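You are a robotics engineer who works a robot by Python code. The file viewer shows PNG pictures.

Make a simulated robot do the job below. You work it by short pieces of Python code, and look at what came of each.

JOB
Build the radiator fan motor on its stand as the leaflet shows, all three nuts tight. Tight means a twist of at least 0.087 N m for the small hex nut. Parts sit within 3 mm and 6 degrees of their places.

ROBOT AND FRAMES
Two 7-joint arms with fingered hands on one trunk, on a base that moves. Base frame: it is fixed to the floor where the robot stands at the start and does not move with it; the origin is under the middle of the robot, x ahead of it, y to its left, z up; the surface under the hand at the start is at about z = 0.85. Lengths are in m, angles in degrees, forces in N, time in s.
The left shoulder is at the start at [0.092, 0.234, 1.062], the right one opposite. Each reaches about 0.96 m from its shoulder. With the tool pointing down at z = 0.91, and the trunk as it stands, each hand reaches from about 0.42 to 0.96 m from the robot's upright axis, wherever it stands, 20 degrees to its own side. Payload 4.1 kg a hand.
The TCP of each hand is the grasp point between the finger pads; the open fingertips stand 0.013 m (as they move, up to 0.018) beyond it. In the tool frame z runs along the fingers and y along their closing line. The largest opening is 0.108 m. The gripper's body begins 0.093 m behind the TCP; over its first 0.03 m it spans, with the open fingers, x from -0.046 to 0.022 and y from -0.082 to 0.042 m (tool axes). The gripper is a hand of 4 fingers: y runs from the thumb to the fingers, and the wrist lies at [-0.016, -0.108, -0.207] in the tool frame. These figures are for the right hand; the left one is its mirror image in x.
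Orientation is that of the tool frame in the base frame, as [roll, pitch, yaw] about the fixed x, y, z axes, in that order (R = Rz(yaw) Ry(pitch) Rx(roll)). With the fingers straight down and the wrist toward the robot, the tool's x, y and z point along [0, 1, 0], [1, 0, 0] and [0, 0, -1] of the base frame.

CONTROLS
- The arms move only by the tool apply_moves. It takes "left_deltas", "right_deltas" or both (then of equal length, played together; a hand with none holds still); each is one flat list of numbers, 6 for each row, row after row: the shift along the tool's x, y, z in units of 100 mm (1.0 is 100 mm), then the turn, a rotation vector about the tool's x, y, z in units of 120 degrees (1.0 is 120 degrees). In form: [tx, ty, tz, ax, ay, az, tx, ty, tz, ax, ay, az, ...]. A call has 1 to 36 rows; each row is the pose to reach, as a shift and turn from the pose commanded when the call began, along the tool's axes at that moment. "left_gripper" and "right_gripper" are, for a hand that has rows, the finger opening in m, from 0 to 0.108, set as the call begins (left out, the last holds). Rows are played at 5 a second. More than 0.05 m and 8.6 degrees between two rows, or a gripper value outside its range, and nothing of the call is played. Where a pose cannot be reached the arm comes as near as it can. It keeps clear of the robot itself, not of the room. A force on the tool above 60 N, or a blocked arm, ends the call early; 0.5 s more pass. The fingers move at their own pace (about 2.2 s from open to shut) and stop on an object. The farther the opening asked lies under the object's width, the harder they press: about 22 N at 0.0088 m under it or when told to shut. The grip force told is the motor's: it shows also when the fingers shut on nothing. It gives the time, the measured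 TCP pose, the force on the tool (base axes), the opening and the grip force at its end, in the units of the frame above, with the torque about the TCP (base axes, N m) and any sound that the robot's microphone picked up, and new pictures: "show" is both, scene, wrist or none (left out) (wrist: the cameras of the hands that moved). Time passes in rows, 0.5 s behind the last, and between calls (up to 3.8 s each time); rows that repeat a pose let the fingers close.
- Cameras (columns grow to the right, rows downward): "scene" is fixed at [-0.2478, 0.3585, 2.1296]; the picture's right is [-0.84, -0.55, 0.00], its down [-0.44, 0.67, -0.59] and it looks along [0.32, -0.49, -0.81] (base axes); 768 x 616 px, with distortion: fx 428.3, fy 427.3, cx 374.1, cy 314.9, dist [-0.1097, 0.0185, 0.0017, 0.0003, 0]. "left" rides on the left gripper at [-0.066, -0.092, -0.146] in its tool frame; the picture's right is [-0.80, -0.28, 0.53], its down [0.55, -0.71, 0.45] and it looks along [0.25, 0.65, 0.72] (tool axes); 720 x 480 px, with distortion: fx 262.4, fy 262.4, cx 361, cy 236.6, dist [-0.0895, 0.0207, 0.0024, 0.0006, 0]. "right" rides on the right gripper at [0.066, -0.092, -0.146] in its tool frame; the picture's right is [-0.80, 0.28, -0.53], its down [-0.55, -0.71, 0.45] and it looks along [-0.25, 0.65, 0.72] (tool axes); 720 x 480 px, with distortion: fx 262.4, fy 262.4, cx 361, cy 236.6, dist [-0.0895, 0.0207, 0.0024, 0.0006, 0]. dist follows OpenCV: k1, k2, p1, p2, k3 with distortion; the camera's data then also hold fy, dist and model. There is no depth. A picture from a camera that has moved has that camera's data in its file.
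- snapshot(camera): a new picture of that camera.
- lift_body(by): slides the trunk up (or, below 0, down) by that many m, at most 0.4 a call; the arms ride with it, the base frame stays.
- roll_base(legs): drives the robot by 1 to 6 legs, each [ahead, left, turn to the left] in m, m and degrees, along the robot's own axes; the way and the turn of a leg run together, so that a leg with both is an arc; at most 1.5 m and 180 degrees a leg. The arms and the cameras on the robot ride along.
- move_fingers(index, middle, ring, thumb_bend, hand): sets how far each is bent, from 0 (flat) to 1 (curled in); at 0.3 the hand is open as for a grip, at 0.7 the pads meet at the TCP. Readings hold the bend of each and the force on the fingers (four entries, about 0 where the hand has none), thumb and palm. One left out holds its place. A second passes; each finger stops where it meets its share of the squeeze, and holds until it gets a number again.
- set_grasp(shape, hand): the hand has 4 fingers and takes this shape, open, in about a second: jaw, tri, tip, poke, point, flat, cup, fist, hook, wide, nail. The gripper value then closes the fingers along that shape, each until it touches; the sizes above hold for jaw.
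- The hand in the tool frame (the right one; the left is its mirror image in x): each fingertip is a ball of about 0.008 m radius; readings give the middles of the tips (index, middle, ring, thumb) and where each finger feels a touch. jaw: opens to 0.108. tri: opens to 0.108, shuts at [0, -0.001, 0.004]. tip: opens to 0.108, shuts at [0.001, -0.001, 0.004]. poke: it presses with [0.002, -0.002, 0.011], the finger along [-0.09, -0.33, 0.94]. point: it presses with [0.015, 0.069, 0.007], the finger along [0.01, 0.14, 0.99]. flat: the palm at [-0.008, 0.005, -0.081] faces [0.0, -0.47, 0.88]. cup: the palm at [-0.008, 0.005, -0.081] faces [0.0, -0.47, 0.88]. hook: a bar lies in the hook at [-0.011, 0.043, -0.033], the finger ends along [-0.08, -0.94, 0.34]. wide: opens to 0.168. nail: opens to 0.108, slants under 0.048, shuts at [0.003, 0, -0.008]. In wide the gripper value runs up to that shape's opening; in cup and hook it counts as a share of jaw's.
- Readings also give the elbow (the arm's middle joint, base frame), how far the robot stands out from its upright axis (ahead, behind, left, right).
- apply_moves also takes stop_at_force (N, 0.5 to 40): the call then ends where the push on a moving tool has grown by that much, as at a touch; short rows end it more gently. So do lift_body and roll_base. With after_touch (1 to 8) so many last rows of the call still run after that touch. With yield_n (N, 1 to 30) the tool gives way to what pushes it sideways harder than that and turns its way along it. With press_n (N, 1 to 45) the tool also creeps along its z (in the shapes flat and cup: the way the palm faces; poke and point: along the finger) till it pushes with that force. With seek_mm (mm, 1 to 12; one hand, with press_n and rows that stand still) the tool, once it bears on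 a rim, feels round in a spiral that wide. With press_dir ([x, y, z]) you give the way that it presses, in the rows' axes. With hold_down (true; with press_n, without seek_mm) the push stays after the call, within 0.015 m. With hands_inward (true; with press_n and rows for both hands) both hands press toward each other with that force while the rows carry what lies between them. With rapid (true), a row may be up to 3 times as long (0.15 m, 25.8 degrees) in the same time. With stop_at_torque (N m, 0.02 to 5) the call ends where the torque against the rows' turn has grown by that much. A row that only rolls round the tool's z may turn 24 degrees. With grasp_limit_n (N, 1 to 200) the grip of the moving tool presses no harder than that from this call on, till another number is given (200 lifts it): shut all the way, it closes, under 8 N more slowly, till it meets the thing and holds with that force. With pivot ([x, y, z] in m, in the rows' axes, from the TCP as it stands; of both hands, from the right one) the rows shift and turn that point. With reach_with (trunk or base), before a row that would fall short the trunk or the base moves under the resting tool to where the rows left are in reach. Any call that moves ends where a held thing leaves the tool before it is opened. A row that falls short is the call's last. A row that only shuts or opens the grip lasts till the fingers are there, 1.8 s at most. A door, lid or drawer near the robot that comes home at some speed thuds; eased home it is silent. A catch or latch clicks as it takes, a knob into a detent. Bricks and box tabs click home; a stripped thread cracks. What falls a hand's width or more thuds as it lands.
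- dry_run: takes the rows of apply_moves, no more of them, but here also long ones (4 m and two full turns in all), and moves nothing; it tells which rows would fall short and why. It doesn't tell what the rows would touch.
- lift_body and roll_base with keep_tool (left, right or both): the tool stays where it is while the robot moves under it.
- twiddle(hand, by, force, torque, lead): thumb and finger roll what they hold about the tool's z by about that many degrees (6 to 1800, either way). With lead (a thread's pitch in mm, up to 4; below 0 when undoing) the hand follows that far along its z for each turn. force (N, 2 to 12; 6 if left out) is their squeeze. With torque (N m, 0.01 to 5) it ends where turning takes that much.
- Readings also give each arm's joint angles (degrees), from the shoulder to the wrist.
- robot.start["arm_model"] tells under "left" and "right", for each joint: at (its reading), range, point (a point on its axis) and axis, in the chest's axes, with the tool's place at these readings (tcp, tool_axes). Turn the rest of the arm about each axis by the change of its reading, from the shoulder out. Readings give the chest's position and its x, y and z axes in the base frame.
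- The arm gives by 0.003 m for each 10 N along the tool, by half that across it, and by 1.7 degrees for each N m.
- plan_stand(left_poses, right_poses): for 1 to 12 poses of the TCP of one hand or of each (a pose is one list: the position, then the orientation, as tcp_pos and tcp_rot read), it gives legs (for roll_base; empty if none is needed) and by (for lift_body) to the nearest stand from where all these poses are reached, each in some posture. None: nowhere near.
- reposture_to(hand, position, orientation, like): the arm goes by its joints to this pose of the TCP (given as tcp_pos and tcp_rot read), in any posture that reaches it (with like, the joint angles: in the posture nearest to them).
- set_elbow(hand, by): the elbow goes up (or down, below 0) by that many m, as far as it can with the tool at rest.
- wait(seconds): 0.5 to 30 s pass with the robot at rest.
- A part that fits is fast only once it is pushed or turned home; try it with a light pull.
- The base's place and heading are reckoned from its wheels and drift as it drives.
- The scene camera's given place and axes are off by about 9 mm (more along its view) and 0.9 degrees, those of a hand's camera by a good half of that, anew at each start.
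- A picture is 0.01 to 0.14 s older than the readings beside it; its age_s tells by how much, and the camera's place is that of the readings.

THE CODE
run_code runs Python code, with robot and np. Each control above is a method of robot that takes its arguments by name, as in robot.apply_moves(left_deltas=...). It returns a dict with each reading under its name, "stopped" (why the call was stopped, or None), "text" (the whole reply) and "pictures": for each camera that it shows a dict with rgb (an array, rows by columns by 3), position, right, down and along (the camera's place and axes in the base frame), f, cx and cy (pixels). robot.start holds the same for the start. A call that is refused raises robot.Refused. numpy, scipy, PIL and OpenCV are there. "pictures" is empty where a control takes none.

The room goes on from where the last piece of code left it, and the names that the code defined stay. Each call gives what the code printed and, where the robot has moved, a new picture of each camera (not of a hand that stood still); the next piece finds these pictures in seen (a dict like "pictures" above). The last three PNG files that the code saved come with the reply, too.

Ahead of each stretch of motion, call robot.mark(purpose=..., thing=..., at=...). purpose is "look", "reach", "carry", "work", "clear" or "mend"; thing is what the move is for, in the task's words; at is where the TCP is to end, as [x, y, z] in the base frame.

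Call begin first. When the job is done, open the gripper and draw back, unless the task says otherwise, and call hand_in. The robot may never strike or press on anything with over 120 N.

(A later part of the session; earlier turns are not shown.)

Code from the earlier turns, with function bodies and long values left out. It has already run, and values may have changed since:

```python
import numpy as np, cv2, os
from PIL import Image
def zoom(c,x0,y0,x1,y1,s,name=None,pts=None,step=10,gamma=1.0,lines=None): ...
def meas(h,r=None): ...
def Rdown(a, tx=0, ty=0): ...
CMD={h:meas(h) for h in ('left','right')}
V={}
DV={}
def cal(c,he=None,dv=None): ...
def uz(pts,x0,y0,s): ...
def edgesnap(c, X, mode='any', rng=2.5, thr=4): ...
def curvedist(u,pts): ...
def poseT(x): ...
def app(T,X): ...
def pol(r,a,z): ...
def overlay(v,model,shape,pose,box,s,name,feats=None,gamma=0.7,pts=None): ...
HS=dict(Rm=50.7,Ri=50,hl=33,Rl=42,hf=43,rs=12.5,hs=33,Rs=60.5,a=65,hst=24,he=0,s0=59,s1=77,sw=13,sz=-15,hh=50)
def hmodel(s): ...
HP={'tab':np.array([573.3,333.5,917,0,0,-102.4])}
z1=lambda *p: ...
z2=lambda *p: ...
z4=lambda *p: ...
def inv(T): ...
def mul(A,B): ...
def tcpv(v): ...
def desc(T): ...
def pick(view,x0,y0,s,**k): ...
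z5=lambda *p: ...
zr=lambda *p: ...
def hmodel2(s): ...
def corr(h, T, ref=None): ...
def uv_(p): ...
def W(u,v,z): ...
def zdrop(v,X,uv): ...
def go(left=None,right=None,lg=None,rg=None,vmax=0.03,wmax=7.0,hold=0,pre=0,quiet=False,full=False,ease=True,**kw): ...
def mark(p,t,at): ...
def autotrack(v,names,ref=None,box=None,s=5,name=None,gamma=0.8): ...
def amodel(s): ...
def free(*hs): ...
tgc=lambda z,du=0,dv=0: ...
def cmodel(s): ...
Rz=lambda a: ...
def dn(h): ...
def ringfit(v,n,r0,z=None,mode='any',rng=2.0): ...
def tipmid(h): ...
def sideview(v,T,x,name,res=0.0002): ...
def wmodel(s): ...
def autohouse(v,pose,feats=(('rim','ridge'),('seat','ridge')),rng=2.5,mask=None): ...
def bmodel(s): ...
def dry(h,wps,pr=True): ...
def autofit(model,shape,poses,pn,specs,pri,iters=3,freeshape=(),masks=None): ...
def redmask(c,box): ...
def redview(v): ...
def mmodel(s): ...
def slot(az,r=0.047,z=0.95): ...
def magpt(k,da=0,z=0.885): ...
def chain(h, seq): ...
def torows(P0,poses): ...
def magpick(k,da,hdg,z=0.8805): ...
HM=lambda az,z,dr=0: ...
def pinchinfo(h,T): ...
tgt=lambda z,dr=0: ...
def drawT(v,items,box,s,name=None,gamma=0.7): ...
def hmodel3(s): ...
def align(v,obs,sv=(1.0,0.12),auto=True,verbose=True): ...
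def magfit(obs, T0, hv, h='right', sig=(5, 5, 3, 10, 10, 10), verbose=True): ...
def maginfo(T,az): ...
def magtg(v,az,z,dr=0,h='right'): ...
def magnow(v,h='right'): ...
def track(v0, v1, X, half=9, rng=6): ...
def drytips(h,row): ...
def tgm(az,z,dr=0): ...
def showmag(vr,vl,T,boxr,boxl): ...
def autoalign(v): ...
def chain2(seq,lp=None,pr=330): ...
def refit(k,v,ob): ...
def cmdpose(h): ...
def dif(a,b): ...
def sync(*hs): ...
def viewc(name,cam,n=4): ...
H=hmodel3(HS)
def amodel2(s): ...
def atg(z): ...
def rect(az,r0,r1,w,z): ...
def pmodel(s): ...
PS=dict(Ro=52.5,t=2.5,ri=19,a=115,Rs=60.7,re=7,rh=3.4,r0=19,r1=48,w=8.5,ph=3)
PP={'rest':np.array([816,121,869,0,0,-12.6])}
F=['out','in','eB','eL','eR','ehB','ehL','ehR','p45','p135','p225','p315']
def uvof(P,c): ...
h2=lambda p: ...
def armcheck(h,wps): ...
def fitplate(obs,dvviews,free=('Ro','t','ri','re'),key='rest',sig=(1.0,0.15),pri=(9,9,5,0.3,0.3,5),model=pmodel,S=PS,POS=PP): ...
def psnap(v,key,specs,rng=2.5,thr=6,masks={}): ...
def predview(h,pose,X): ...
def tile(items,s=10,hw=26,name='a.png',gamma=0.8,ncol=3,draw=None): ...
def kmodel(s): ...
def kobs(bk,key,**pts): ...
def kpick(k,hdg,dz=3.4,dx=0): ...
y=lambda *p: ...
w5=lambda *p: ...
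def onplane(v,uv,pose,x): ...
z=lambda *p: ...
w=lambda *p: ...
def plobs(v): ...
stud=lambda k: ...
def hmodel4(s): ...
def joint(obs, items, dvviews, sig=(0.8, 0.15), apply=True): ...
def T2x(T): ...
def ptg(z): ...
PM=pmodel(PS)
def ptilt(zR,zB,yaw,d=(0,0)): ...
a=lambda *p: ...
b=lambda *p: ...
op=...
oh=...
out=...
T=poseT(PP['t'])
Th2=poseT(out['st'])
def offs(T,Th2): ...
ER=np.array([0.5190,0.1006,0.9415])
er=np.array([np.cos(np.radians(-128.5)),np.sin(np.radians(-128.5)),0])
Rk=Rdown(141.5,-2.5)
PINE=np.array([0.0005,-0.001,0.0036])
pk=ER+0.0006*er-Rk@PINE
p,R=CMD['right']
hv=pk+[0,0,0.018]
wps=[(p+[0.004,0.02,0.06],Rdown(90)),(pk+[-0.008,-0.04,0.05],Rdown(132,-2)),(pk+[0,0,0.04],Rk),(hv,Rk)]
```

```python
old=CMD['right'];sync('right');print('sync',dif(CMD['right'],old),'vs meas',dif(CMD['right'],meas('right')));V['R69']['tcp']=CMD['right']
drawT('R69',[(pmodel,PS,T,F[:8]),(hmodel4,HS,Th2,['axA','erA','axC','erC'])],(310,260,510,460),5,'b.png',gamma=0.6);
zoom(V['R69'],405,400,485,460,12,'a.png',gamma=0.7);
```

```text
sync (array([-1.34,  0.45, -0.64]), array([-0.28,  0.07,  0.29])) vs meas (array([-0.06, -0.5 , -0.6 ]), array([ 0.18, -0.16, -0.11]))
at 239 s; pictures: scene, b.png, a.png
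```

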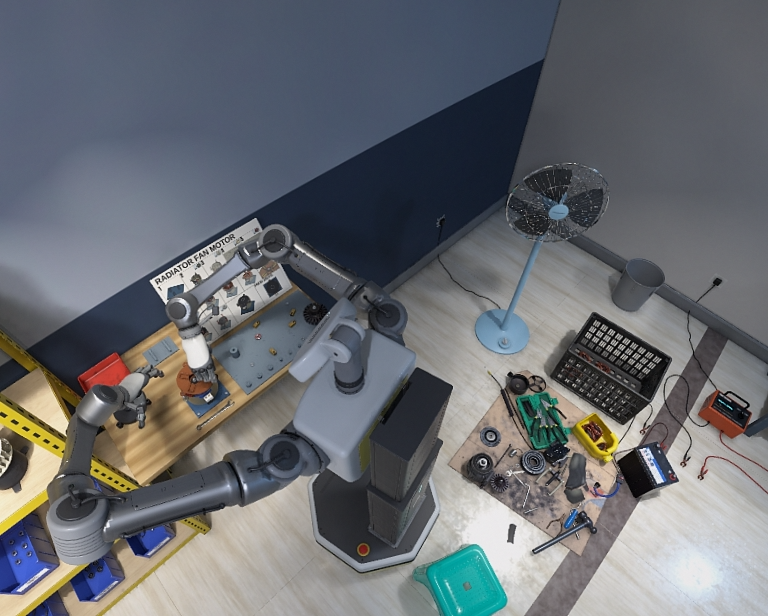

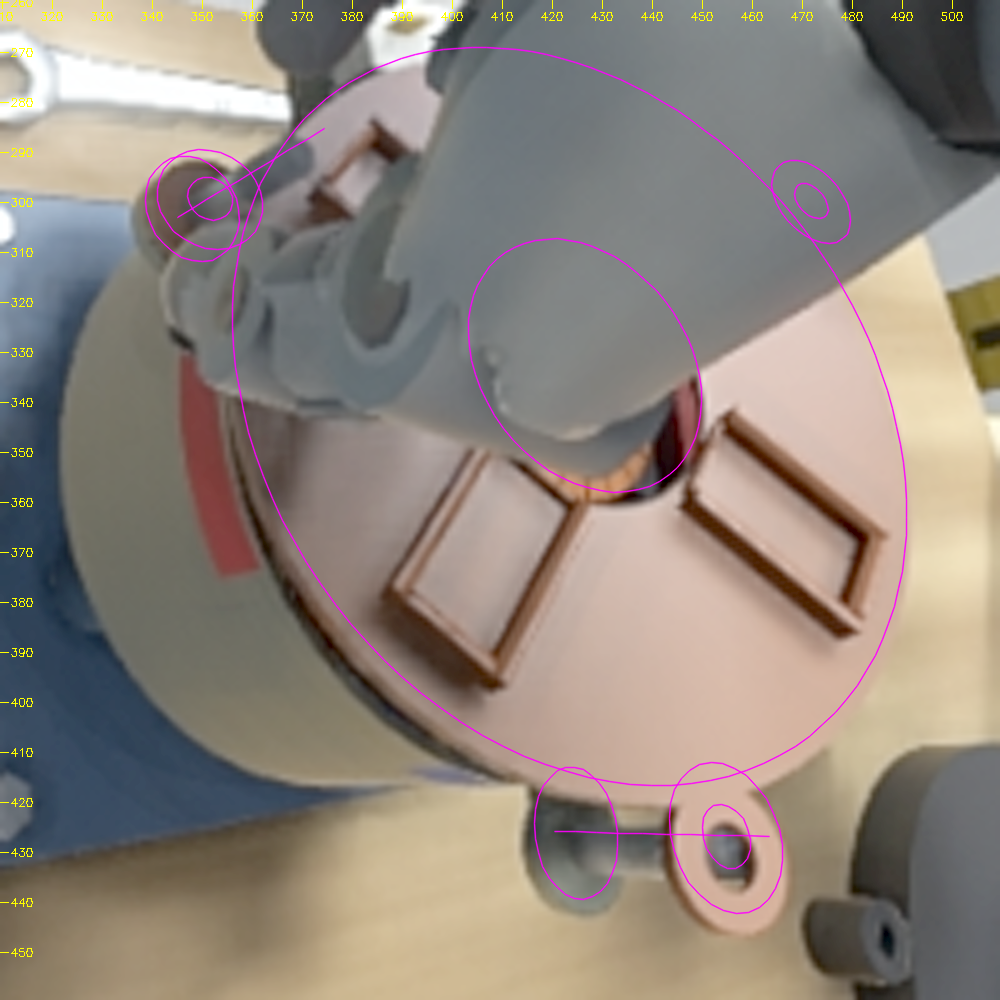

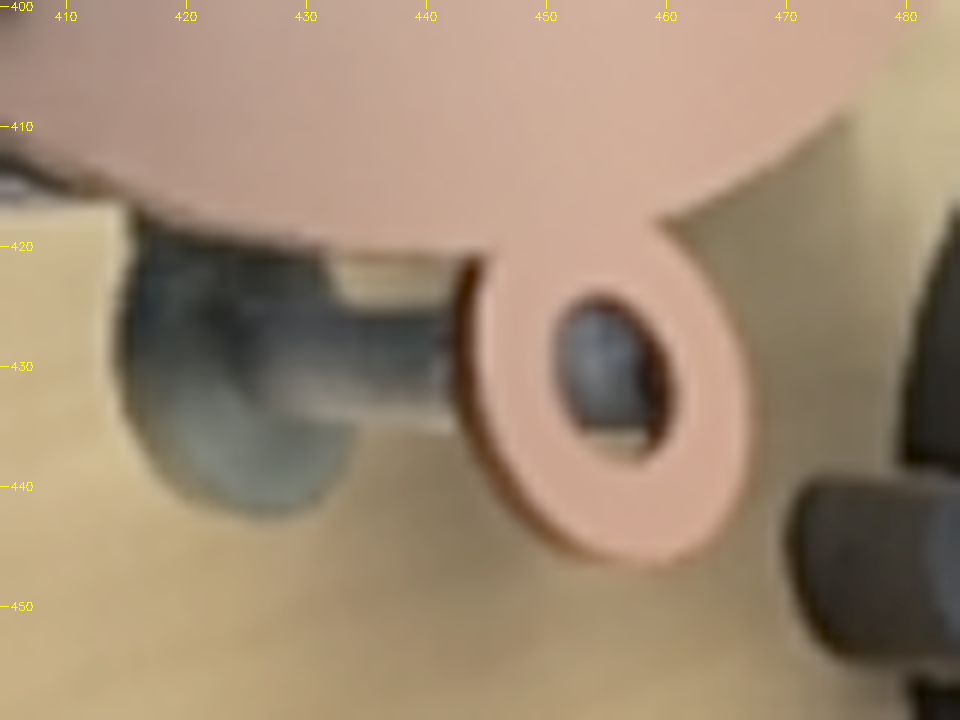

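```python
c1=lambda *p:uz(p,405,400,12);c2=lambda *p:uz(p,310,260,5);c3=lambda *p:uz(p,300,230,8)
o69=[('R69','t','ehB',c1((555,350),(572,305),(605,293),(650,320),(677,390),(668,445),(635,464),(590,440))),('R69','t','eB',c1((475,330),(485,420),(530,510),(600,558),(660,566),(720,535),(753,430),(735,320),(690,245))),
('R69','t','out',c2((800,778),(850,730),(890,650),(908,540),(895,430),(860,345))),('R69','t','out',c1((700,205),(780,165),(840,120))),('R69','t','in',c2((600,502),(650,497),(685,470),(700,420))),('R69','t','eR',c3((340,530),(370,502),(410,497),(445,510))),
('R69','st','axC',c1((300,362),(430,364))),('R69','st','erC',c1((215,512),(270,518),(320,495),(352,430),(330,260))),('R69','st','axA',c3((430,548),(500,518))),('R69','st','studA',c3((557,492))[0])]
out=joint(op+oh+o69,{'t':(pmodel,PS,PP,(3,3,5,10,10,3)),'st':(hmodel4,HS,HP,(0.3,0.3,0.2,0.1,0.1,0.4))},['L68','R68','R69'],sig=(0.8,0.15));PP['t']=out['t'];T=poseT(PP['t']);Th2=poseT(out['st'])
offs(T,Th2);print('ear R top',app(T,PM['hR']/1000))
drawT('R69',[(pmodel,PS,T,F[:8]),(hmodel4,HS,Th2,['axA','erA','axC','erC','studA'])],(310,260,510,460),5,'b.png',gamma=0.6);
```

```text
L68 t out n 9 mean 0.03 rms 0.43
   L68 t outb n 8 mean -0.21 rms 0.45
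   L68 t hL [0.2 0.1]
   L68 t hB [-0.2 -0.5]
   L68 t hR [-0.1 -0.5]
   L68 t eR n 3 mean -0.34 rms 0.46
   L68 t eB n 3 mean -0.30 rms 0.34
   R68 t hL [0.5 0.3]
   R68 t hB [0.8 0.1]
   R68 t hR [-0.3  0.6]
   R68 t out n 9 mean 0.06 rms 0.35
   R68 t outb n 8 mean 0.01 rms 0.20
   L68 st studA [-0.1 -1.6]
   L68 st axA [0.2 0.2]
   L68 st axB [ 0.4 -0.1]
   L68 st erB n 5 mean 0.54 rms 0.81
   L68 st shaft [0.5 0.1]
   L68 st com n 5 mean 1.45 rms 1.50
   R68 st studA [ 0.6 -0.5]
   R68 st axA [0.1 0.4]
   R68 st axC n 3 mean -0.90 rms 0.91
   R68 st shaft [0.3 0.7]
   R69 t ehB n 8 mean 0.43 rms 0.48
   R69 t eB n 9 mean 0.24 rms 0.38
   R69 t out n 6 mean 0.23 rms 1.22
   R69 t out n 3 mean 0.40 rms 0.44
   R69 t in n 4 mean -0.64 rms 0.65
   R69 t eR n 4 mean -0.15 rms 0.35
   R69 st axC [-0.1  0.1]
   R69 st erC n 5 mean 0.20 rms 0.45
   R69 st axA [1.6 0.2]
   R69 st studA [ 0.2 -0.9]
t [556.05 145.25 960.18  11.29 -11.7  -14.37] +- [0.27 0.29 0.24 0.15 0.16 0.14]
st [556.62 148.11 937.01   0.04  -0.13 166.77] +- [0.26 0.26 0.19 0.09 0.09 0.13]
L68 [-0.59 -0.99  1.18 -0.12  0.02 -0.24]
R68 [ 0.82  2.33 -0.2  -0.16  0.39  0.23]
R69 [-1.49  1.38 -0.72  0.06  0.25 -0.03]
hR [  0.27  -0.42 -23.09] hR [  0.79   0.09 -25.58] 
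hL [-0.3  -3.53  3.02] hL [ 0.23 -3.03  0.52] 
hB [-1.7  -4.91  2.48] hB [-1.18 -4.41 -0.02] 
ear R top [0.5193 0.1    0.9433]
at 239 s; pictures: b.png
```

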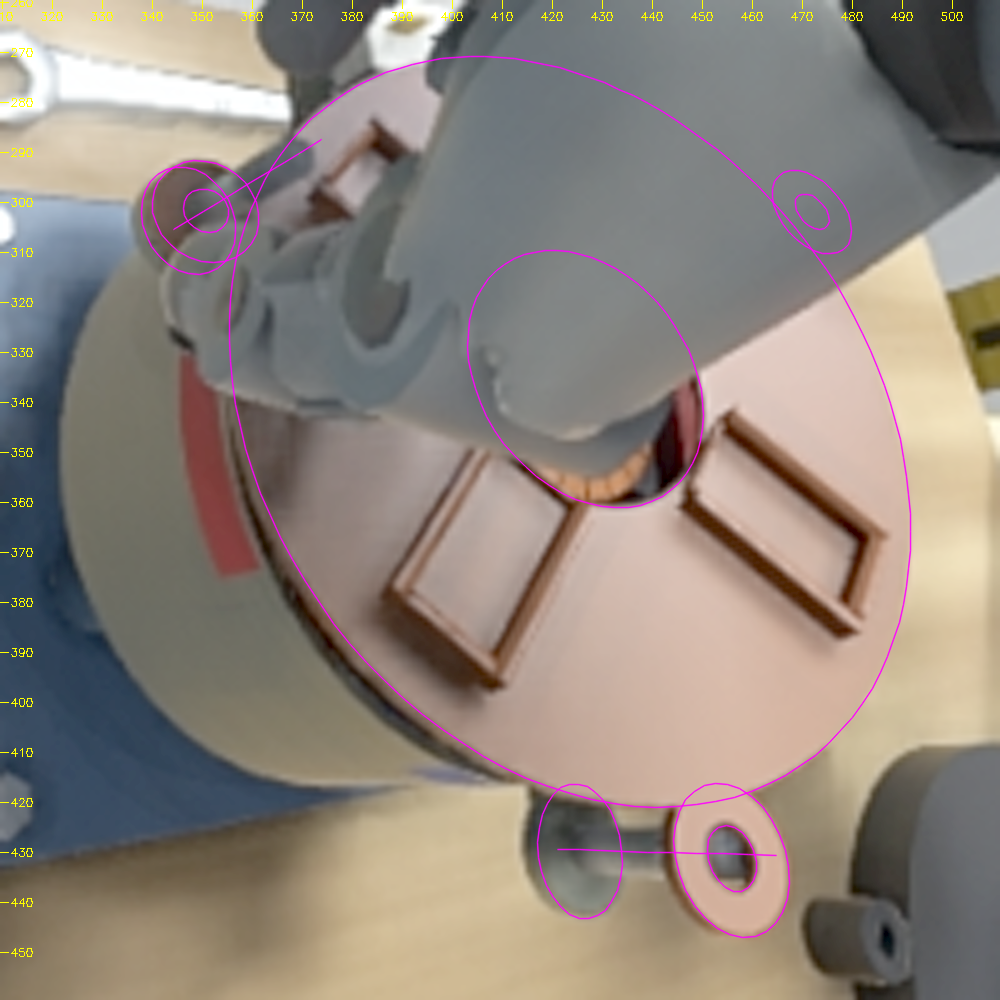

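```python
def tocmd(v,pose):
    # true pose wanted -> pose to command, by the offset found in view v
    m=V[v]['tcp'];t=tcpv(v);return pose[0]+(m[0]-t[0]),m[1]@t[1].T@pose[1]
ER=app(T,(PM['hR']+[0,0,-1.5])/1000);print(ER)
pk=tocmd('R69',(ER+0.0006*er-Rk@PINE,Rk));print(dif(pk,CMD['right']))
mark('mend','brush plate',pk[0])
r=go(right=[(pk[0]+[0,0,0.009],pk[1]),pk],vmax=0.005,stop_at_force=3,full=True)
if not r['stopped']:
    r=go(right=[pk],rg=0,hold=5,full=True)
viewc('R70','right');DV['R70']=DV['R69'];viewc('L70','left');DV['L70']=DV['L68']
drawT('R70',[(pmodel,PS,T,F[:8]),(hmodel4,HS,Th2,['axA','erA','axC','erC','studA'])],(330,240,550,480),4,'b.png',gamma=0.6);
```

```text
[0.5196 0.1003 0.9419]
(array([  3.4 ,  -2.14, -16.28]), array([ 0.21, -0.33, -0.25]))
t 241.2 stopped: None
  > right joints allow a turn about the tool's z of: [120.0, -270.0]
right [0.5203, 0.0997, 0.9462] [177.7, -0.2, -128.1] F [-0.1, -0.9, -0.8] T [0.03, 0.02, 0.0] open 0.027 grip 0.2
   tips [[-0.0002, 0.0219, 0.0049], [-0.0094, -0.0039, -0.0512], [-0.0272, -0.0081, -0.0582], [-0.0004, -0.0217, 0.003]] ff [0.0, 0.0, 0.1, 0.0, 0.0, 0.1] bend [0.59, 0.93, 0.95, 0.59] 
   q [100.5, 27.4, -105.3, 75.0, -24.4, 65.9, 79.0] elbow [0.4702, -0.2518, 1.2422]
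   meas-cmd mm [-0.   0.3 -0. ] deg [-0.22  0.22  0.37] meanF None touch None
t 243.4 stopped: None
  > right joints allow a turn about the tool's z of: [120.0, -270.0]
right [0.5195, 0.0995, 0.947] [177.7, -0.2, -128.1] F [-0.9, 0.7, 1.0] T [0.03, 0.04, -0.03] open 0.0093 grip 6.4
   tips [[0.0016, 0.0083, 0.0041], [-0.0088, -0.0044, -0.0625], [-0.0276, -0.0062, -0.07], [0.0001, -0.0121, 0.0031]] ff [5.5, 0.0, 0.1, 0.1, 3.5, 0.0] bend [0.69, 1.0, 1.0, 0.66] 
   q [100.5, 27.4, -105.3, 75.0, -24.3, 65.9, 79.0] elbow [0.4702, -0.2518, 1.2422]
   meas-cmd mm [-0.8  0.1  0.8] deg [-0.22  0.22  0.37] meanF [-0.88, 0.39, 0.83] touch [[0.0007, 0.0071, 0.0054], None, None, [0.0009, -0.0069, 0.0029]]
at 243 s; pictures: scene, right, b.png
```

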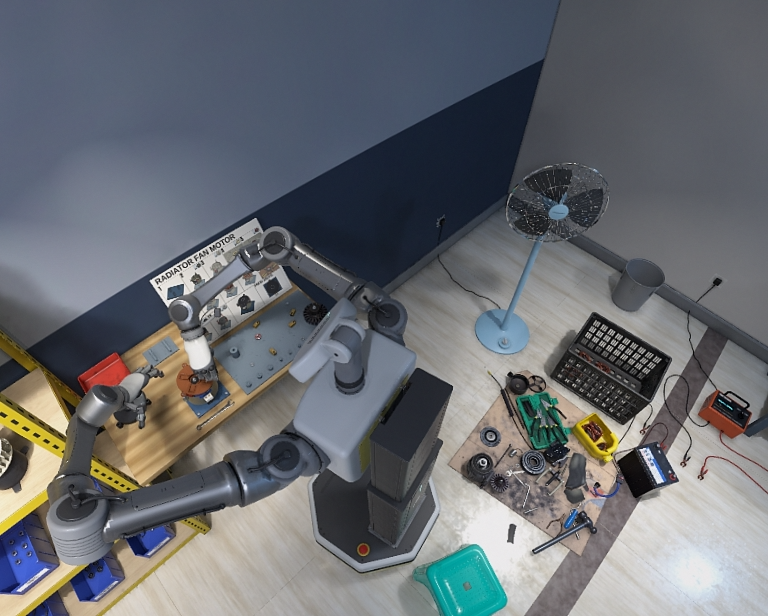

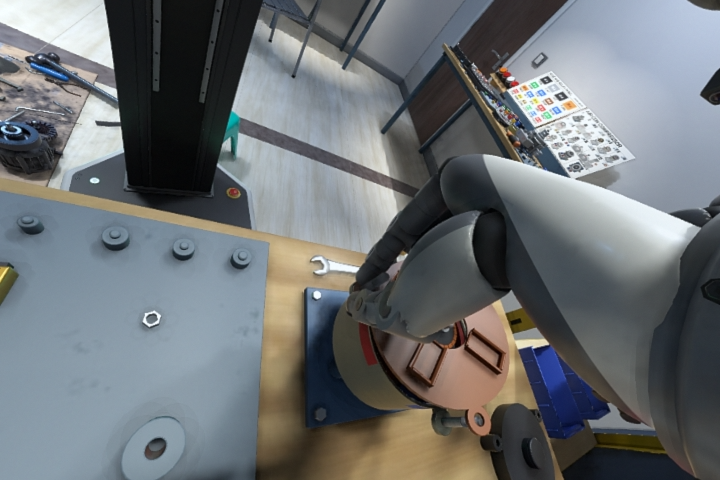

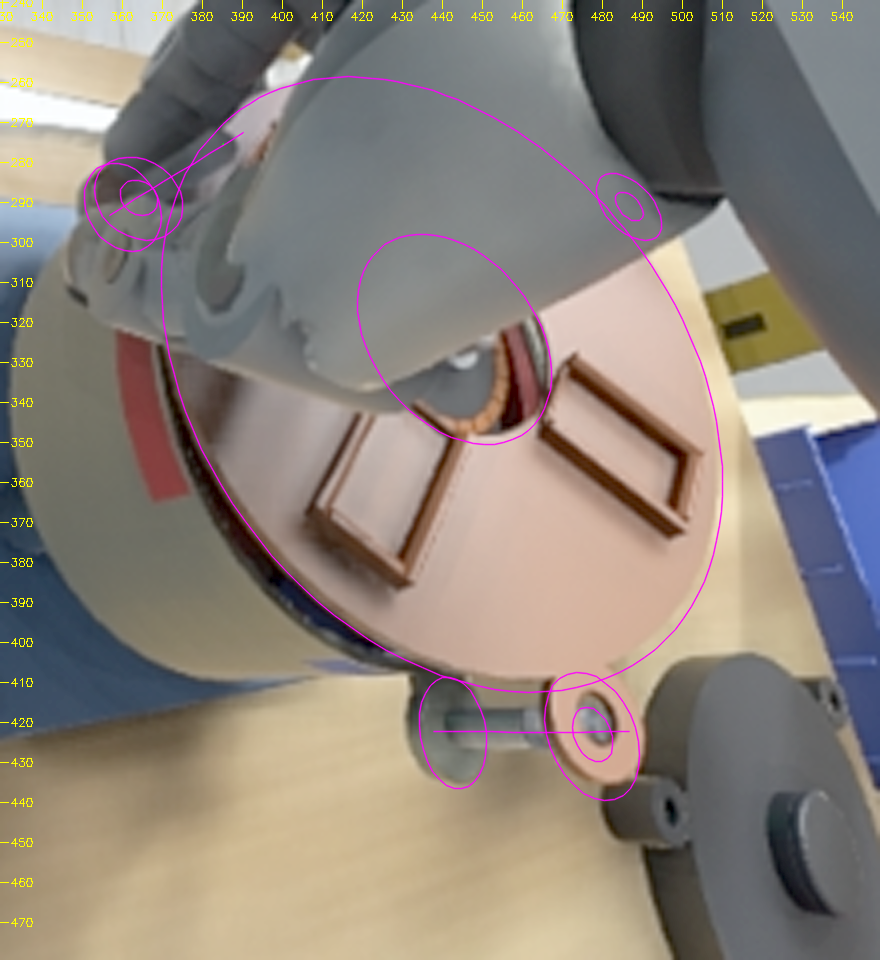

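```python
import inspect
c=viewc('R71','right');DV['R71']=DV.get('R70',DV['R69']).copy()
c2=viewc('L71','left');DV['L71']=DV['L68'].copy()
Image.fromarray(c['rgb']).save('a.png')
zoom(c2,365,110,535,290,5,'b.png',gamma=0.7)
zoom(c,300,270,560,470,4,'c.png',gamma=0.7)
print(DV['R71'],DV['L71'])
print(PM.keys(),H.keys())
```

```text
[-1.4859  1.3797 -0.7189  0.062   0.2542 -0.0317] [-0.5921 -0.9867  1.1786 -0.1175  0.0223 -0.2422]
dict_keys(['out', 'outb', 'in', 'hB', 'eB', 'ehB', 'hL', 'eL', 'ehL', 'hR', 'eR', 'ehR', 'p45', 'p45_0', 'p45_1', 'p45_2', 'p45_3', 'p135', 'p135_0', 'p135_1', 'p135_2', 'p135_3', 'p225', 'p225_0', 'p225_1', 'p225_2', 'p225_3', 'p315', 'p315_0', 'p315_1', 'p315_2', 'p315_3']) dict_keys(['rim', 'wall', 'ledge', 'floor', 'seat', 'hole', 'studA', 'earA', 'studB', 'earB', 'studC', 'earC', 'sk1', 'sk2', 'sk3', 'sk4', 'bot', 'bro', 'bri', 'rimi', 'rimo'])
at 243 s; pictures: a.png, b.png, c.png
```

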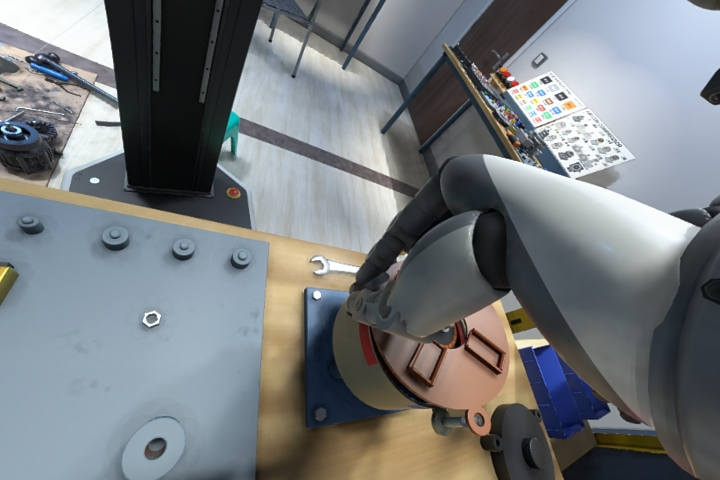

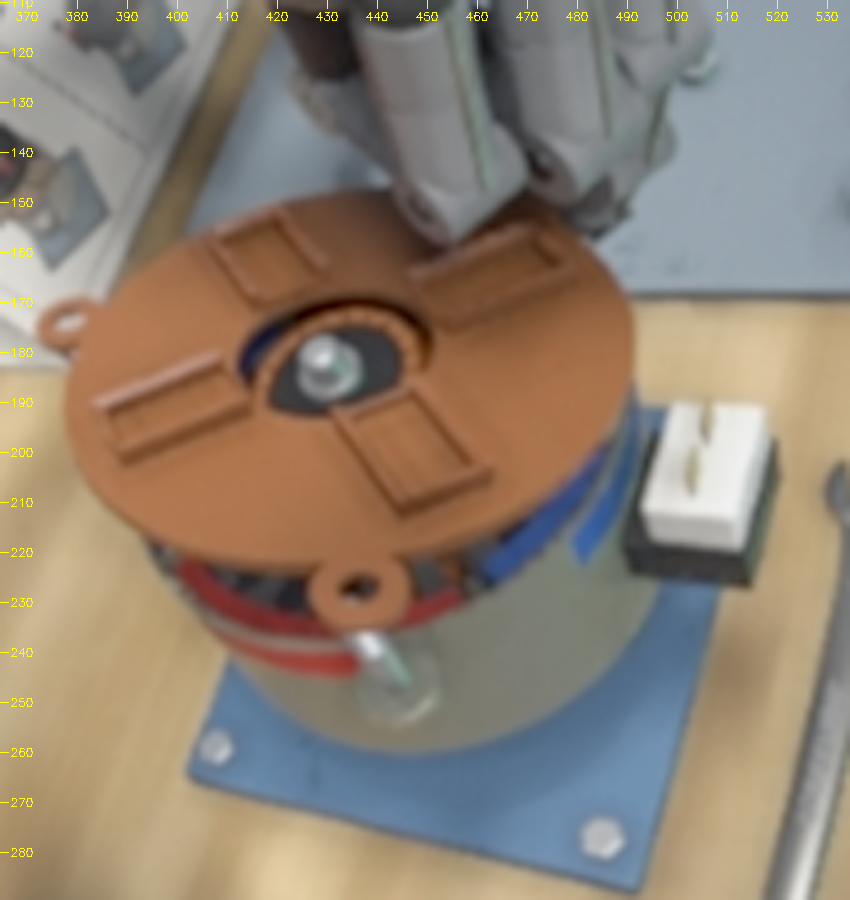

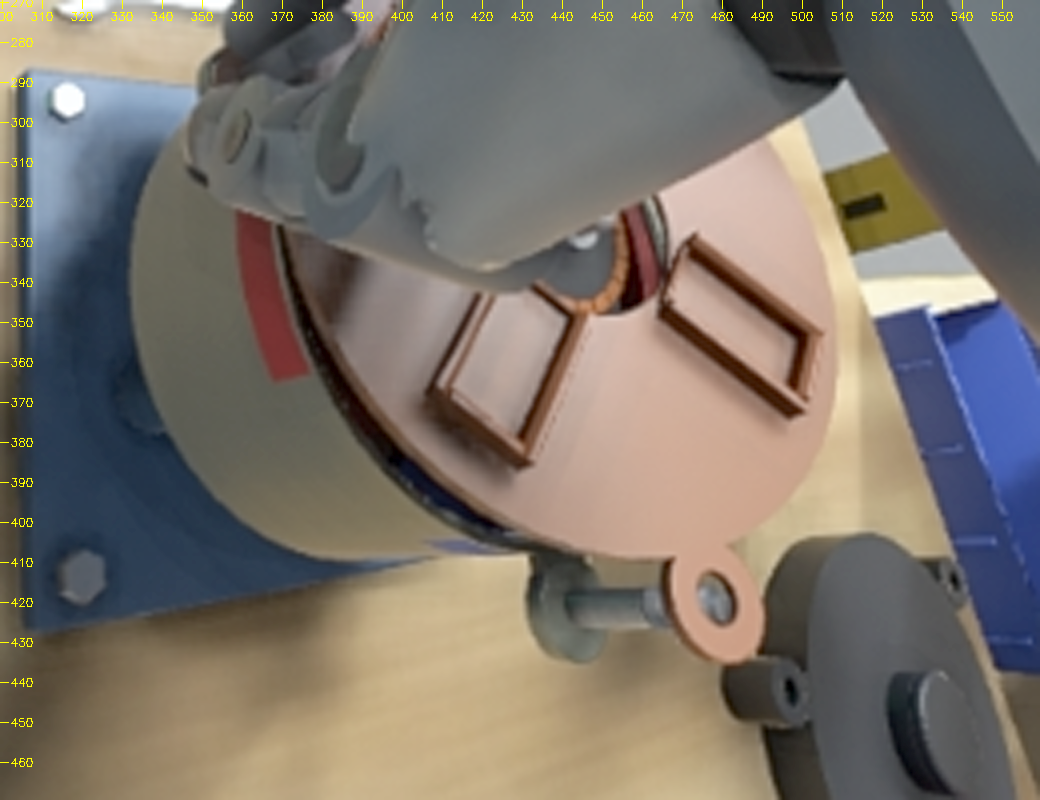

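```python
a=zoom(V['R69'],425,395,505,445,10,gamma=0.8);b=zoom(V['R71'],425,395,505,445,10,gamma=0.8)
Image.fromarray(np.vstack([a,b])).save('a.png')
a=zoom(V['L69'],415,210,465,260,10,gamma=0.8);b=zoom(V['L71'],415,210,465,260,10,gamma=0.8)
a2=zoom(V['L69'],365,150,415,200,10,gamma=0.8);b2=zoom(V['L71'],365,150,415,200,10,gamma=0.8)
Image.fromarray(np.vstack([np.hstack([a,b]),np.hstack([a2,b2])])).save('b.png')
print([k for k in V.keys()][-12:])
for k in ['R69','R70','R71','L68','L69','L70','L71']: 
    if k in V: print(k,V[k]['tcp'][0],DV.get(k))
```

```text
['R66', 'L67', 'R67', 'S67', 'L68', 'R68', 'R69', 'L69', 'R70', 'L70', 'R71', 'L71']
R69 [0.5169 0.1015 0.9625] [-1.4859  1.3797 -0.7189  0.062   0.2542 -0.0317]
R70 [0.5203 0.0994 0.9462] [-1.4859  1.3797 -0.7189  0.062   0.2542 -0.0317]
R71 [0.5203 0.0994 0.9462] [-1.4859  1.3797 -0.7189  0.062   0.2542 -0.0317]
L68 [0.578 0.275 1.005] [-0.5921 -0.9867  1.1786 -0.1175  0.0223 -0.2422]
L69 [0.578 0.275 1.005] [-0.7296 -0.8181  0.8544 -0.0324  0.0311 -0.1908]
L70 [0.578 0.275 1.005] [-0.5921 -0.9867  1.1786 -0.1175  0.0223 -0.2422]
L71 [0.578 0.275 1.005] [-0.5921 -0.9867  1.1786 -0.1175  0.0223 -0.2422]
at 243 s; pictures: a.png, b.png
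```

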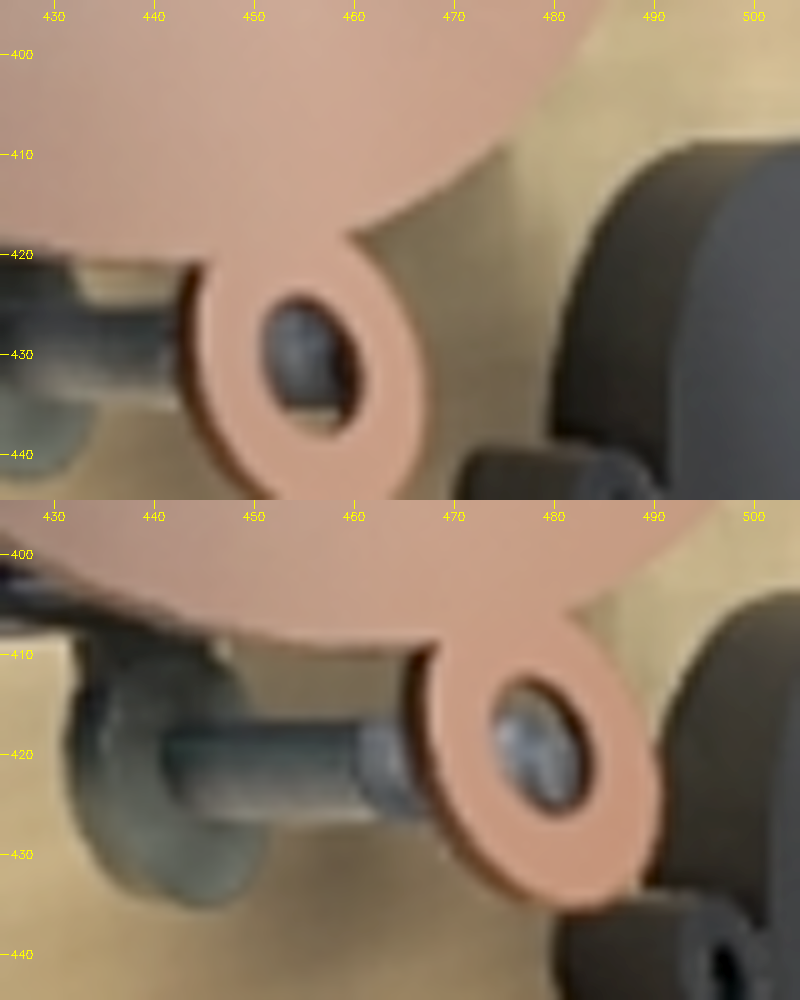

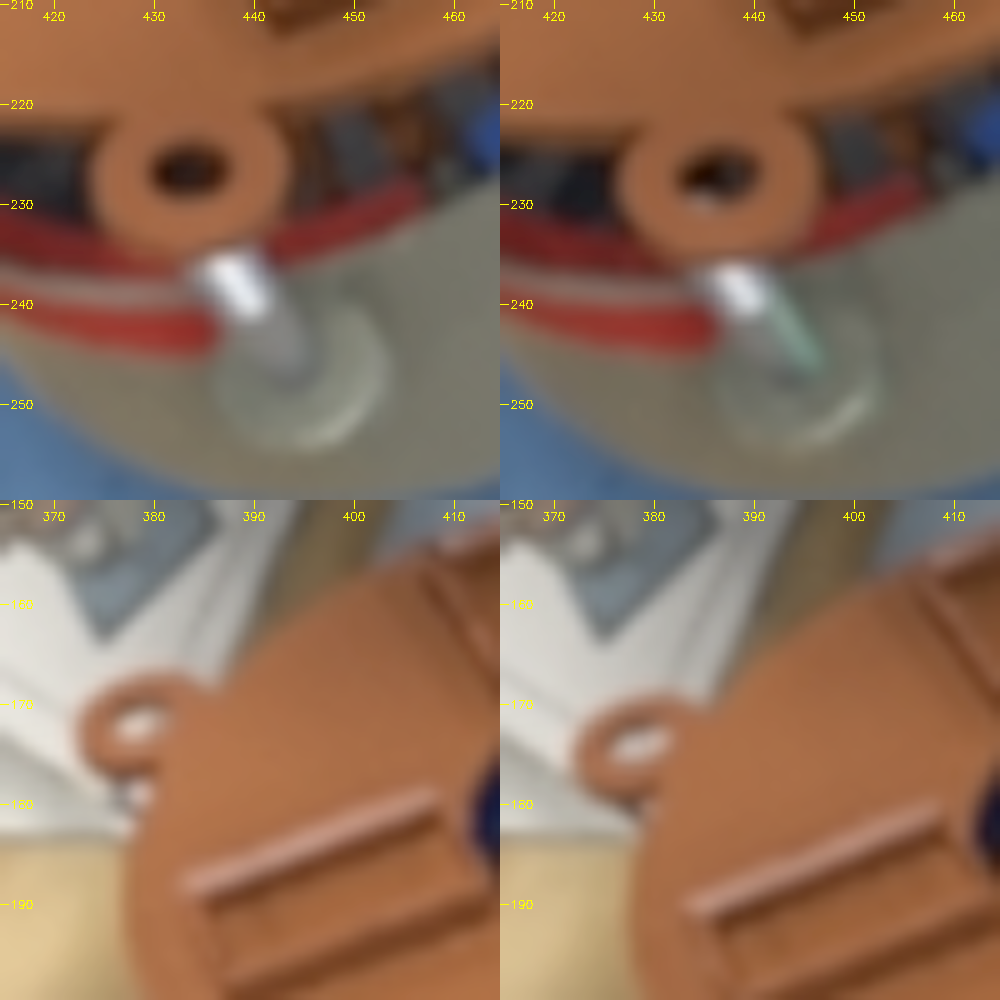

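```python
PP['t2']=PP['t'].copy()
# turn by 1.1 deg about stud A
def rotabout(T,c,deg):
    R=Rz(deg);return (c+R@(T[0]-c),R@T[1])
Th2=poseT(HP['st']);H=hmodel4(HS)
sA=app(Th2,H['studA']/1000)
PP['t2']=T2x(rotabout(poseT(PP['t']),sA,1.1));print(PP['t2'])
HF=['axA','axB','axC','erA','erB','erC','studA','studB','studC','com','shaft']
for v,box,s,nm in (('R71',(330,290,520,450),5,'a.png'),('L71',(365,135,505,265),7,'b.png')):
    drawT(v,[(pmodel,PS,poseT(PP['t2']),F),(hmodel4,HS,Th2,HF)],box,s,nm)
```

```text
[555.1875 145.9547 960.1844  11.412  -11.5827 -14.3075]
at 243 s; pictures: a.png, b.png
```

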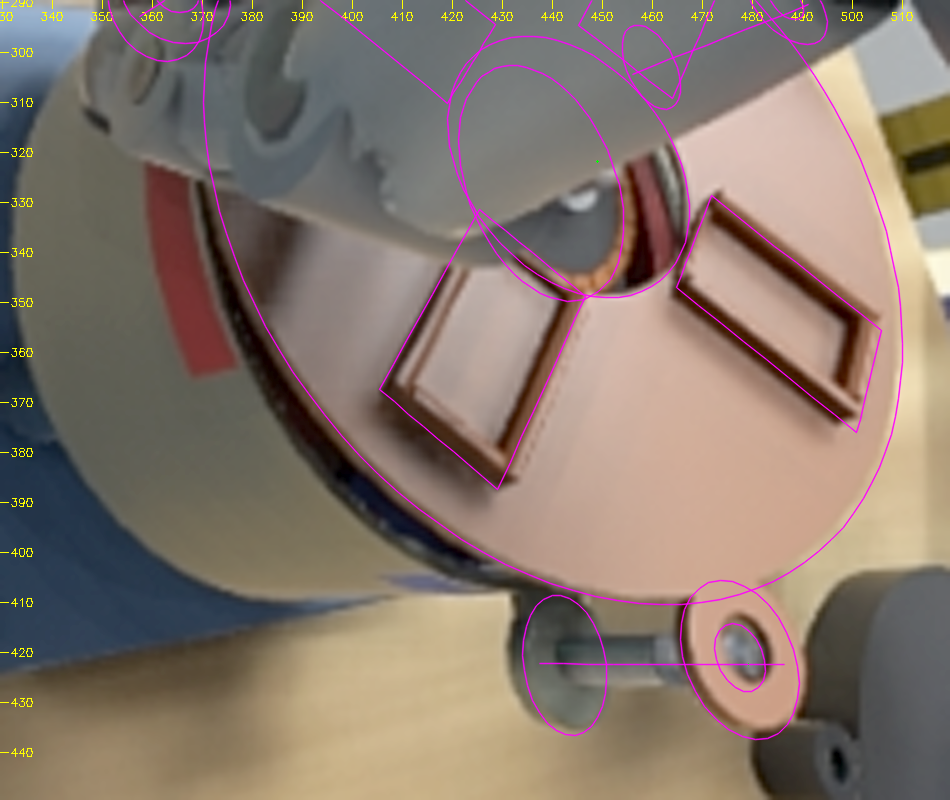

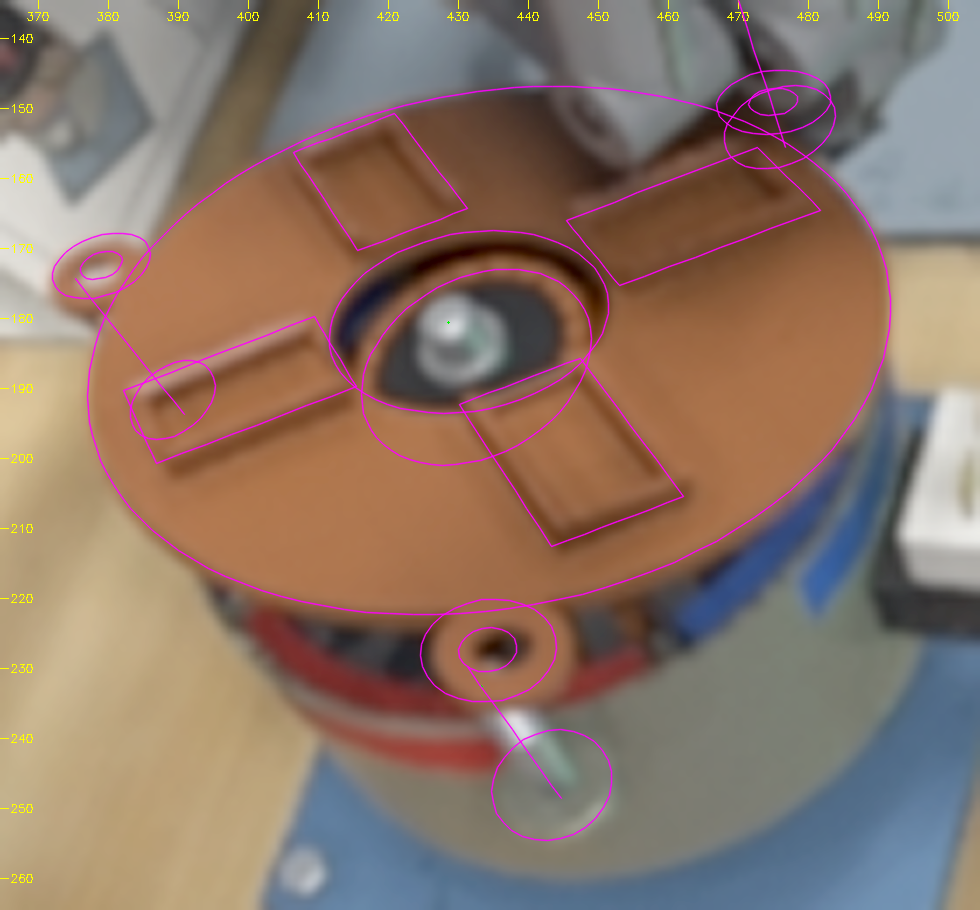

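```python
HP['st2']=HP['st'].copy()
def mR(u): return (u[:,1]>338)&~((u[:,0]>462)&(u[:,0]<486)&(u[:,1]>403))&(u[:,0]>455)
for it in range(3):
    rng=2.5 if it==0 else 1.5
    o=psnap('R71','t2',[('out','any'),('eB','any'),('ehB','any')],rng,6,masks={'out':mR,'eB':lambda u:(u[:,0]>476)&(u[:,1]>409)})
    o+=psnap('L71','t2',[('out','any'),('eL','any'),('ehL','any'),('eB','any'),('in','any')],rng,6,masks={'out':lambda u:((u[:,1]<200)&(u[:,0]<425)&~((u[:,0]<390)&(u[:,1]>165)&(u[:,1]<182)))|((u[:,0]>485)&(u[:,1]<190)),'eL':lambda u:u[:,1]>224,'eB':lambda u:(u[:,1]<176)&(u[:,0]<383),'in':lambda u:(u[:,1]<178)&(u[:,0]>420)})
    oh=[]
    M=hmodel4(HS);T=poseT(HP['st2'])
    u=edgesnap(cal('L71'),app(T,M['com']/1000),'any',1.5,6);u=u[(u[:,1]<186)&(u[:,0]<440)];oh.append(('L71','st2','com',u))
    oh+=[('R71','st2','axC',[(447,421.4),(455,421.5),(462,421.6)]),('L71','st2','axB',[(437.6,238),(440.2,242),(442.6,245.5)]),('L71','st2','earB',(443.8,246.6)),('L71','st2','shaft',(428.6,180.3)),('R71','st2','earC',(442,421.4))]
    out=joint(o+oh,{'t2':(pmodel,PS,PP,(5,5,3,3,3,3)),'st2':(hmodel4,HS,HP,(0.4,0.4,0.1,0.1,0.1,0.4))},['R71','L71'],sig=(0.6,0.1))
    PP['t2']=out['t2'];HP['st2']=out['st2']
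T=poseT(PP['t2']);Th3=poseT(HP['st2']);offs(T,Th3)
for v,box,s,nm in (('R71',(330,290,520,450),5,'a.png'),('L71',(365,135,505,265),7,'b.png')):
    drawT(v,[(pmodel,PS,poseT(PP['t2']),F),(hmodel4,HS,Th3,HF)],box,s,nm)
```

```text
R71 t2 out n 22 mean -0.14 rms 0.23
   R71 t2 eB n 10 mean -0.08 rms 0.21
   R71 t2 ehB n 18 mean 0.23 rms 0.41
   L71 t2 out n 37 mean 0.21 rms 0.66
   L71 t2 eL n 15 mean 0.35 rms 0.57
   L71 t2 ehL n 18 mean -0.38 rms 0.71
   L71 t2 eB n 19 mean -0.76 rms 1.17
   L71 t2 in n 22 mean -0.30 rms 0.41
   L71 st2 com n 4 mean -0.58 rms 0.61
   R71 st2 axC n 3 mean -0.11 rms 0.13
   L71 st2 axB n 3 mean 0.03 rms 0.11
   L71 st2 earB [-0.1  0.3]
   L71 st2 shaft [0.4 0.7]
   R71 st2 earC [-0.2 -0. ]
t2 [555.08 146.13 959.84  11.91 -12.39 -12.96] +- [0.32 0.36 0.29 0.22 0.26 0.14]
st2 [556.43 148.37 936.97   0.02   0.   166.63] +- [0.3  0.32 0.1  0.1  0.1  0.21]
R71 [-1.17  1.32  0.01  0.14  0.28 -0.08]
L71 [-0.63 -0.98  1.5  -0.22 -0.02 -0.21]
   R71 t2 out n 20 mean 0.00 rms 0.14
   R71 t2 eB n 13 mean -0.20 rms 0.36
   R71 t2 ehB n 20 mean 0.27 rms 0.33
   L71 t2 out n 37 mean 0.36 rms 0.60
   L71 t2 eL n 18 mean 0.25 rms 0.37
   L71 t2 ehL n 16 mean -0.23 rms 0.44
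   L71 t2 eB n 13 mean -0.04 rms 0.08
   L71 t2 in n 21 mean -0.30 rms 0.41
   L71 st2 com n 10 mean -0.25 rms 0.36
   R71 st2 axC n 3 mean -0.05 rms 0.09
   L71 st2 axB n 3 mean -0.01 rms 0.10
   L71 st2 earB [0.  0.5]
   L71 st2 shaft [0.3 1.2]
   R71 st2 earC [-0.1  0. ]
t2 [554.97 146.09 960.3   11.74 -12.1  -12.83] +- [0.31 0.35 0.26 0.21 0.25 0.14]
st2 [556.51 148.42 936.96   0.06   0.01 166.88] +- [0.3  0.32 0.1  0.1  0.1  0.19]
R71 [-1.21  1.26  0.29  0.16  0.29 -0.08]
L71 [-0.77 -1.04  1.78 -0.29 -0.02 -0.24]
   R71 t2 out n 20 mean 0.02 rms 0.14
   R71 t2 eB n 13 mean -0.20 rms 0.35
   R71 t2 ehB n 20 mean 0.26 rms 0.31
   L71 t2 out n 36 mean 0.36 rms 0.59
   L71 t2 eL n 20 mean 0.34 rms 0.54
   L71 t2 ehL n 16 mean -0.21 rms 0.46
   L71 t2 eB n 13 mean -0.04 rms 0.09
   L71 t2 in n 20 mean -0.28 rms 0.38
   L71 st2 com n 12 mean -0.27 rms 0.43
   R71 st2 axC n 3 mean -0.02 rms 0.08
   L71 st2 axB n 3 mean -0.00 rms 0.09
   L71 st2 earB [0.1 0.7]
   L71 st2 shaft [0.3 1.4]
   R71 st2 earC [-0.1  0. ]
t2 [554.91 146.04 960.54  11.58 -12.06 -12.89] +- [0.31 0.35 0.26 0.21 0.26 0.14]
st2 [556.54 148.45 936.94   0.1    0.01 166.99] +- [0.3  0.32 0.1  0.1  0.1  0.19]
R71 [-1.24  1.19  0.45  0.17  0.29 -0.08]
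L71 [-0.8  -1.02  1.98 -0.34 -0.03 -0.25]
hR [  0.29  -0.69 -23.1 ] hR [  0.83  -0.17 -25.59] 
hL [-2.75 -3.32  3.18] hL [-2.21 -2.8   0.69] 
hB [-2.6  -3.22  3.72] hB [-2.06 -2.7   1.23]
at 243 s; pictures: a.png, b.png
```

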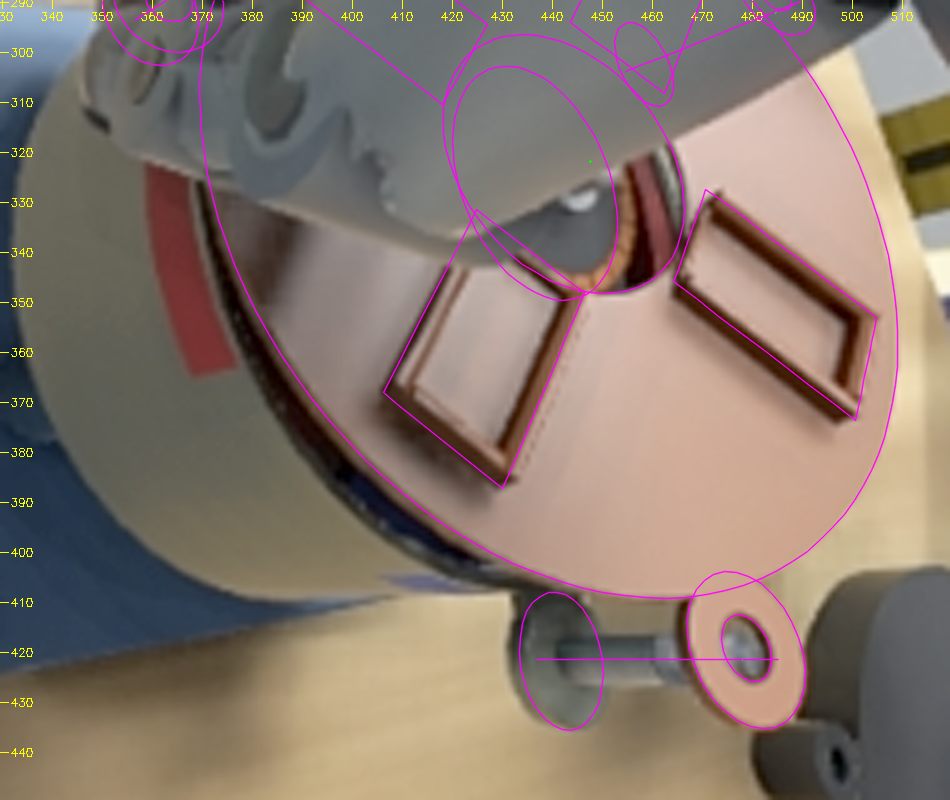

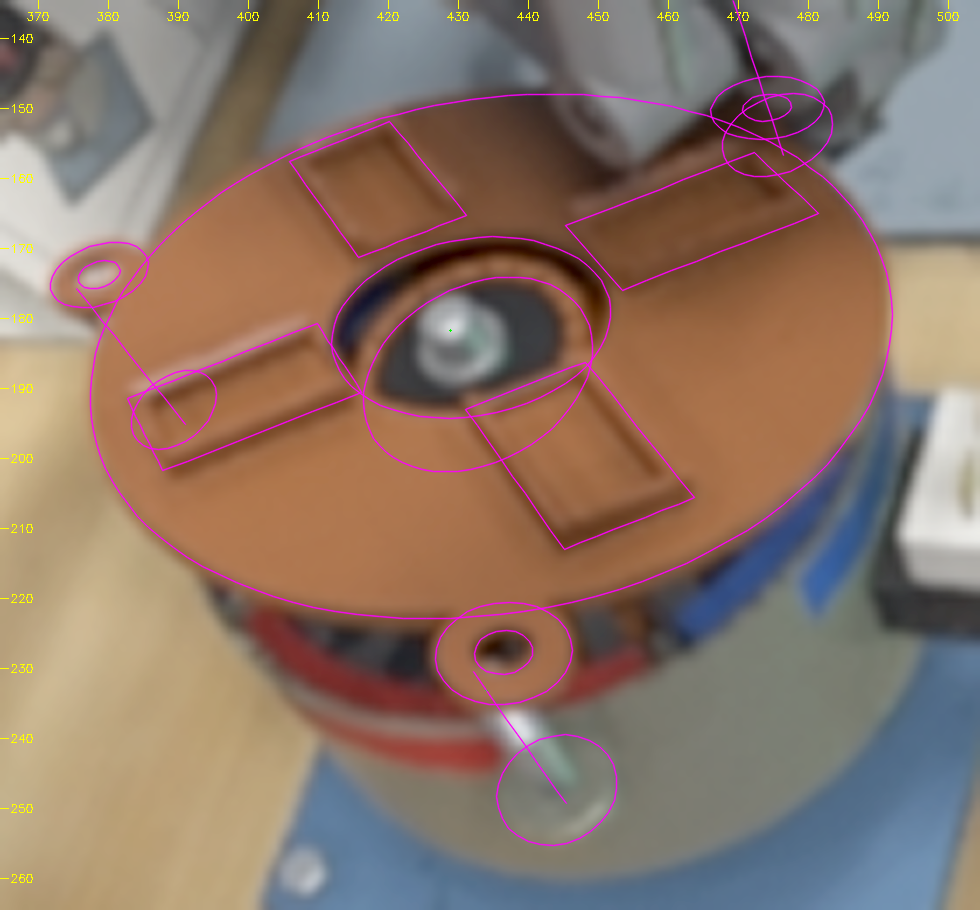

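```python
for i in range(3):
    r=robot.snapshot(camera='right')
    print({k:r[k] for k in r if k.startswith('right_') and any(s in k for s in ('fingertips','touch','finger forces','bend','opening','force'))})
zoom(V['R71'],335,250,415,330,12,'a.png',gamma=0.6)
zoom(V['L71'],440,115,510,175,12,'b.png',gamma=0.5);
```

```text
{}
{}
{}
at 243 s; pictures: a.png, b.png
```

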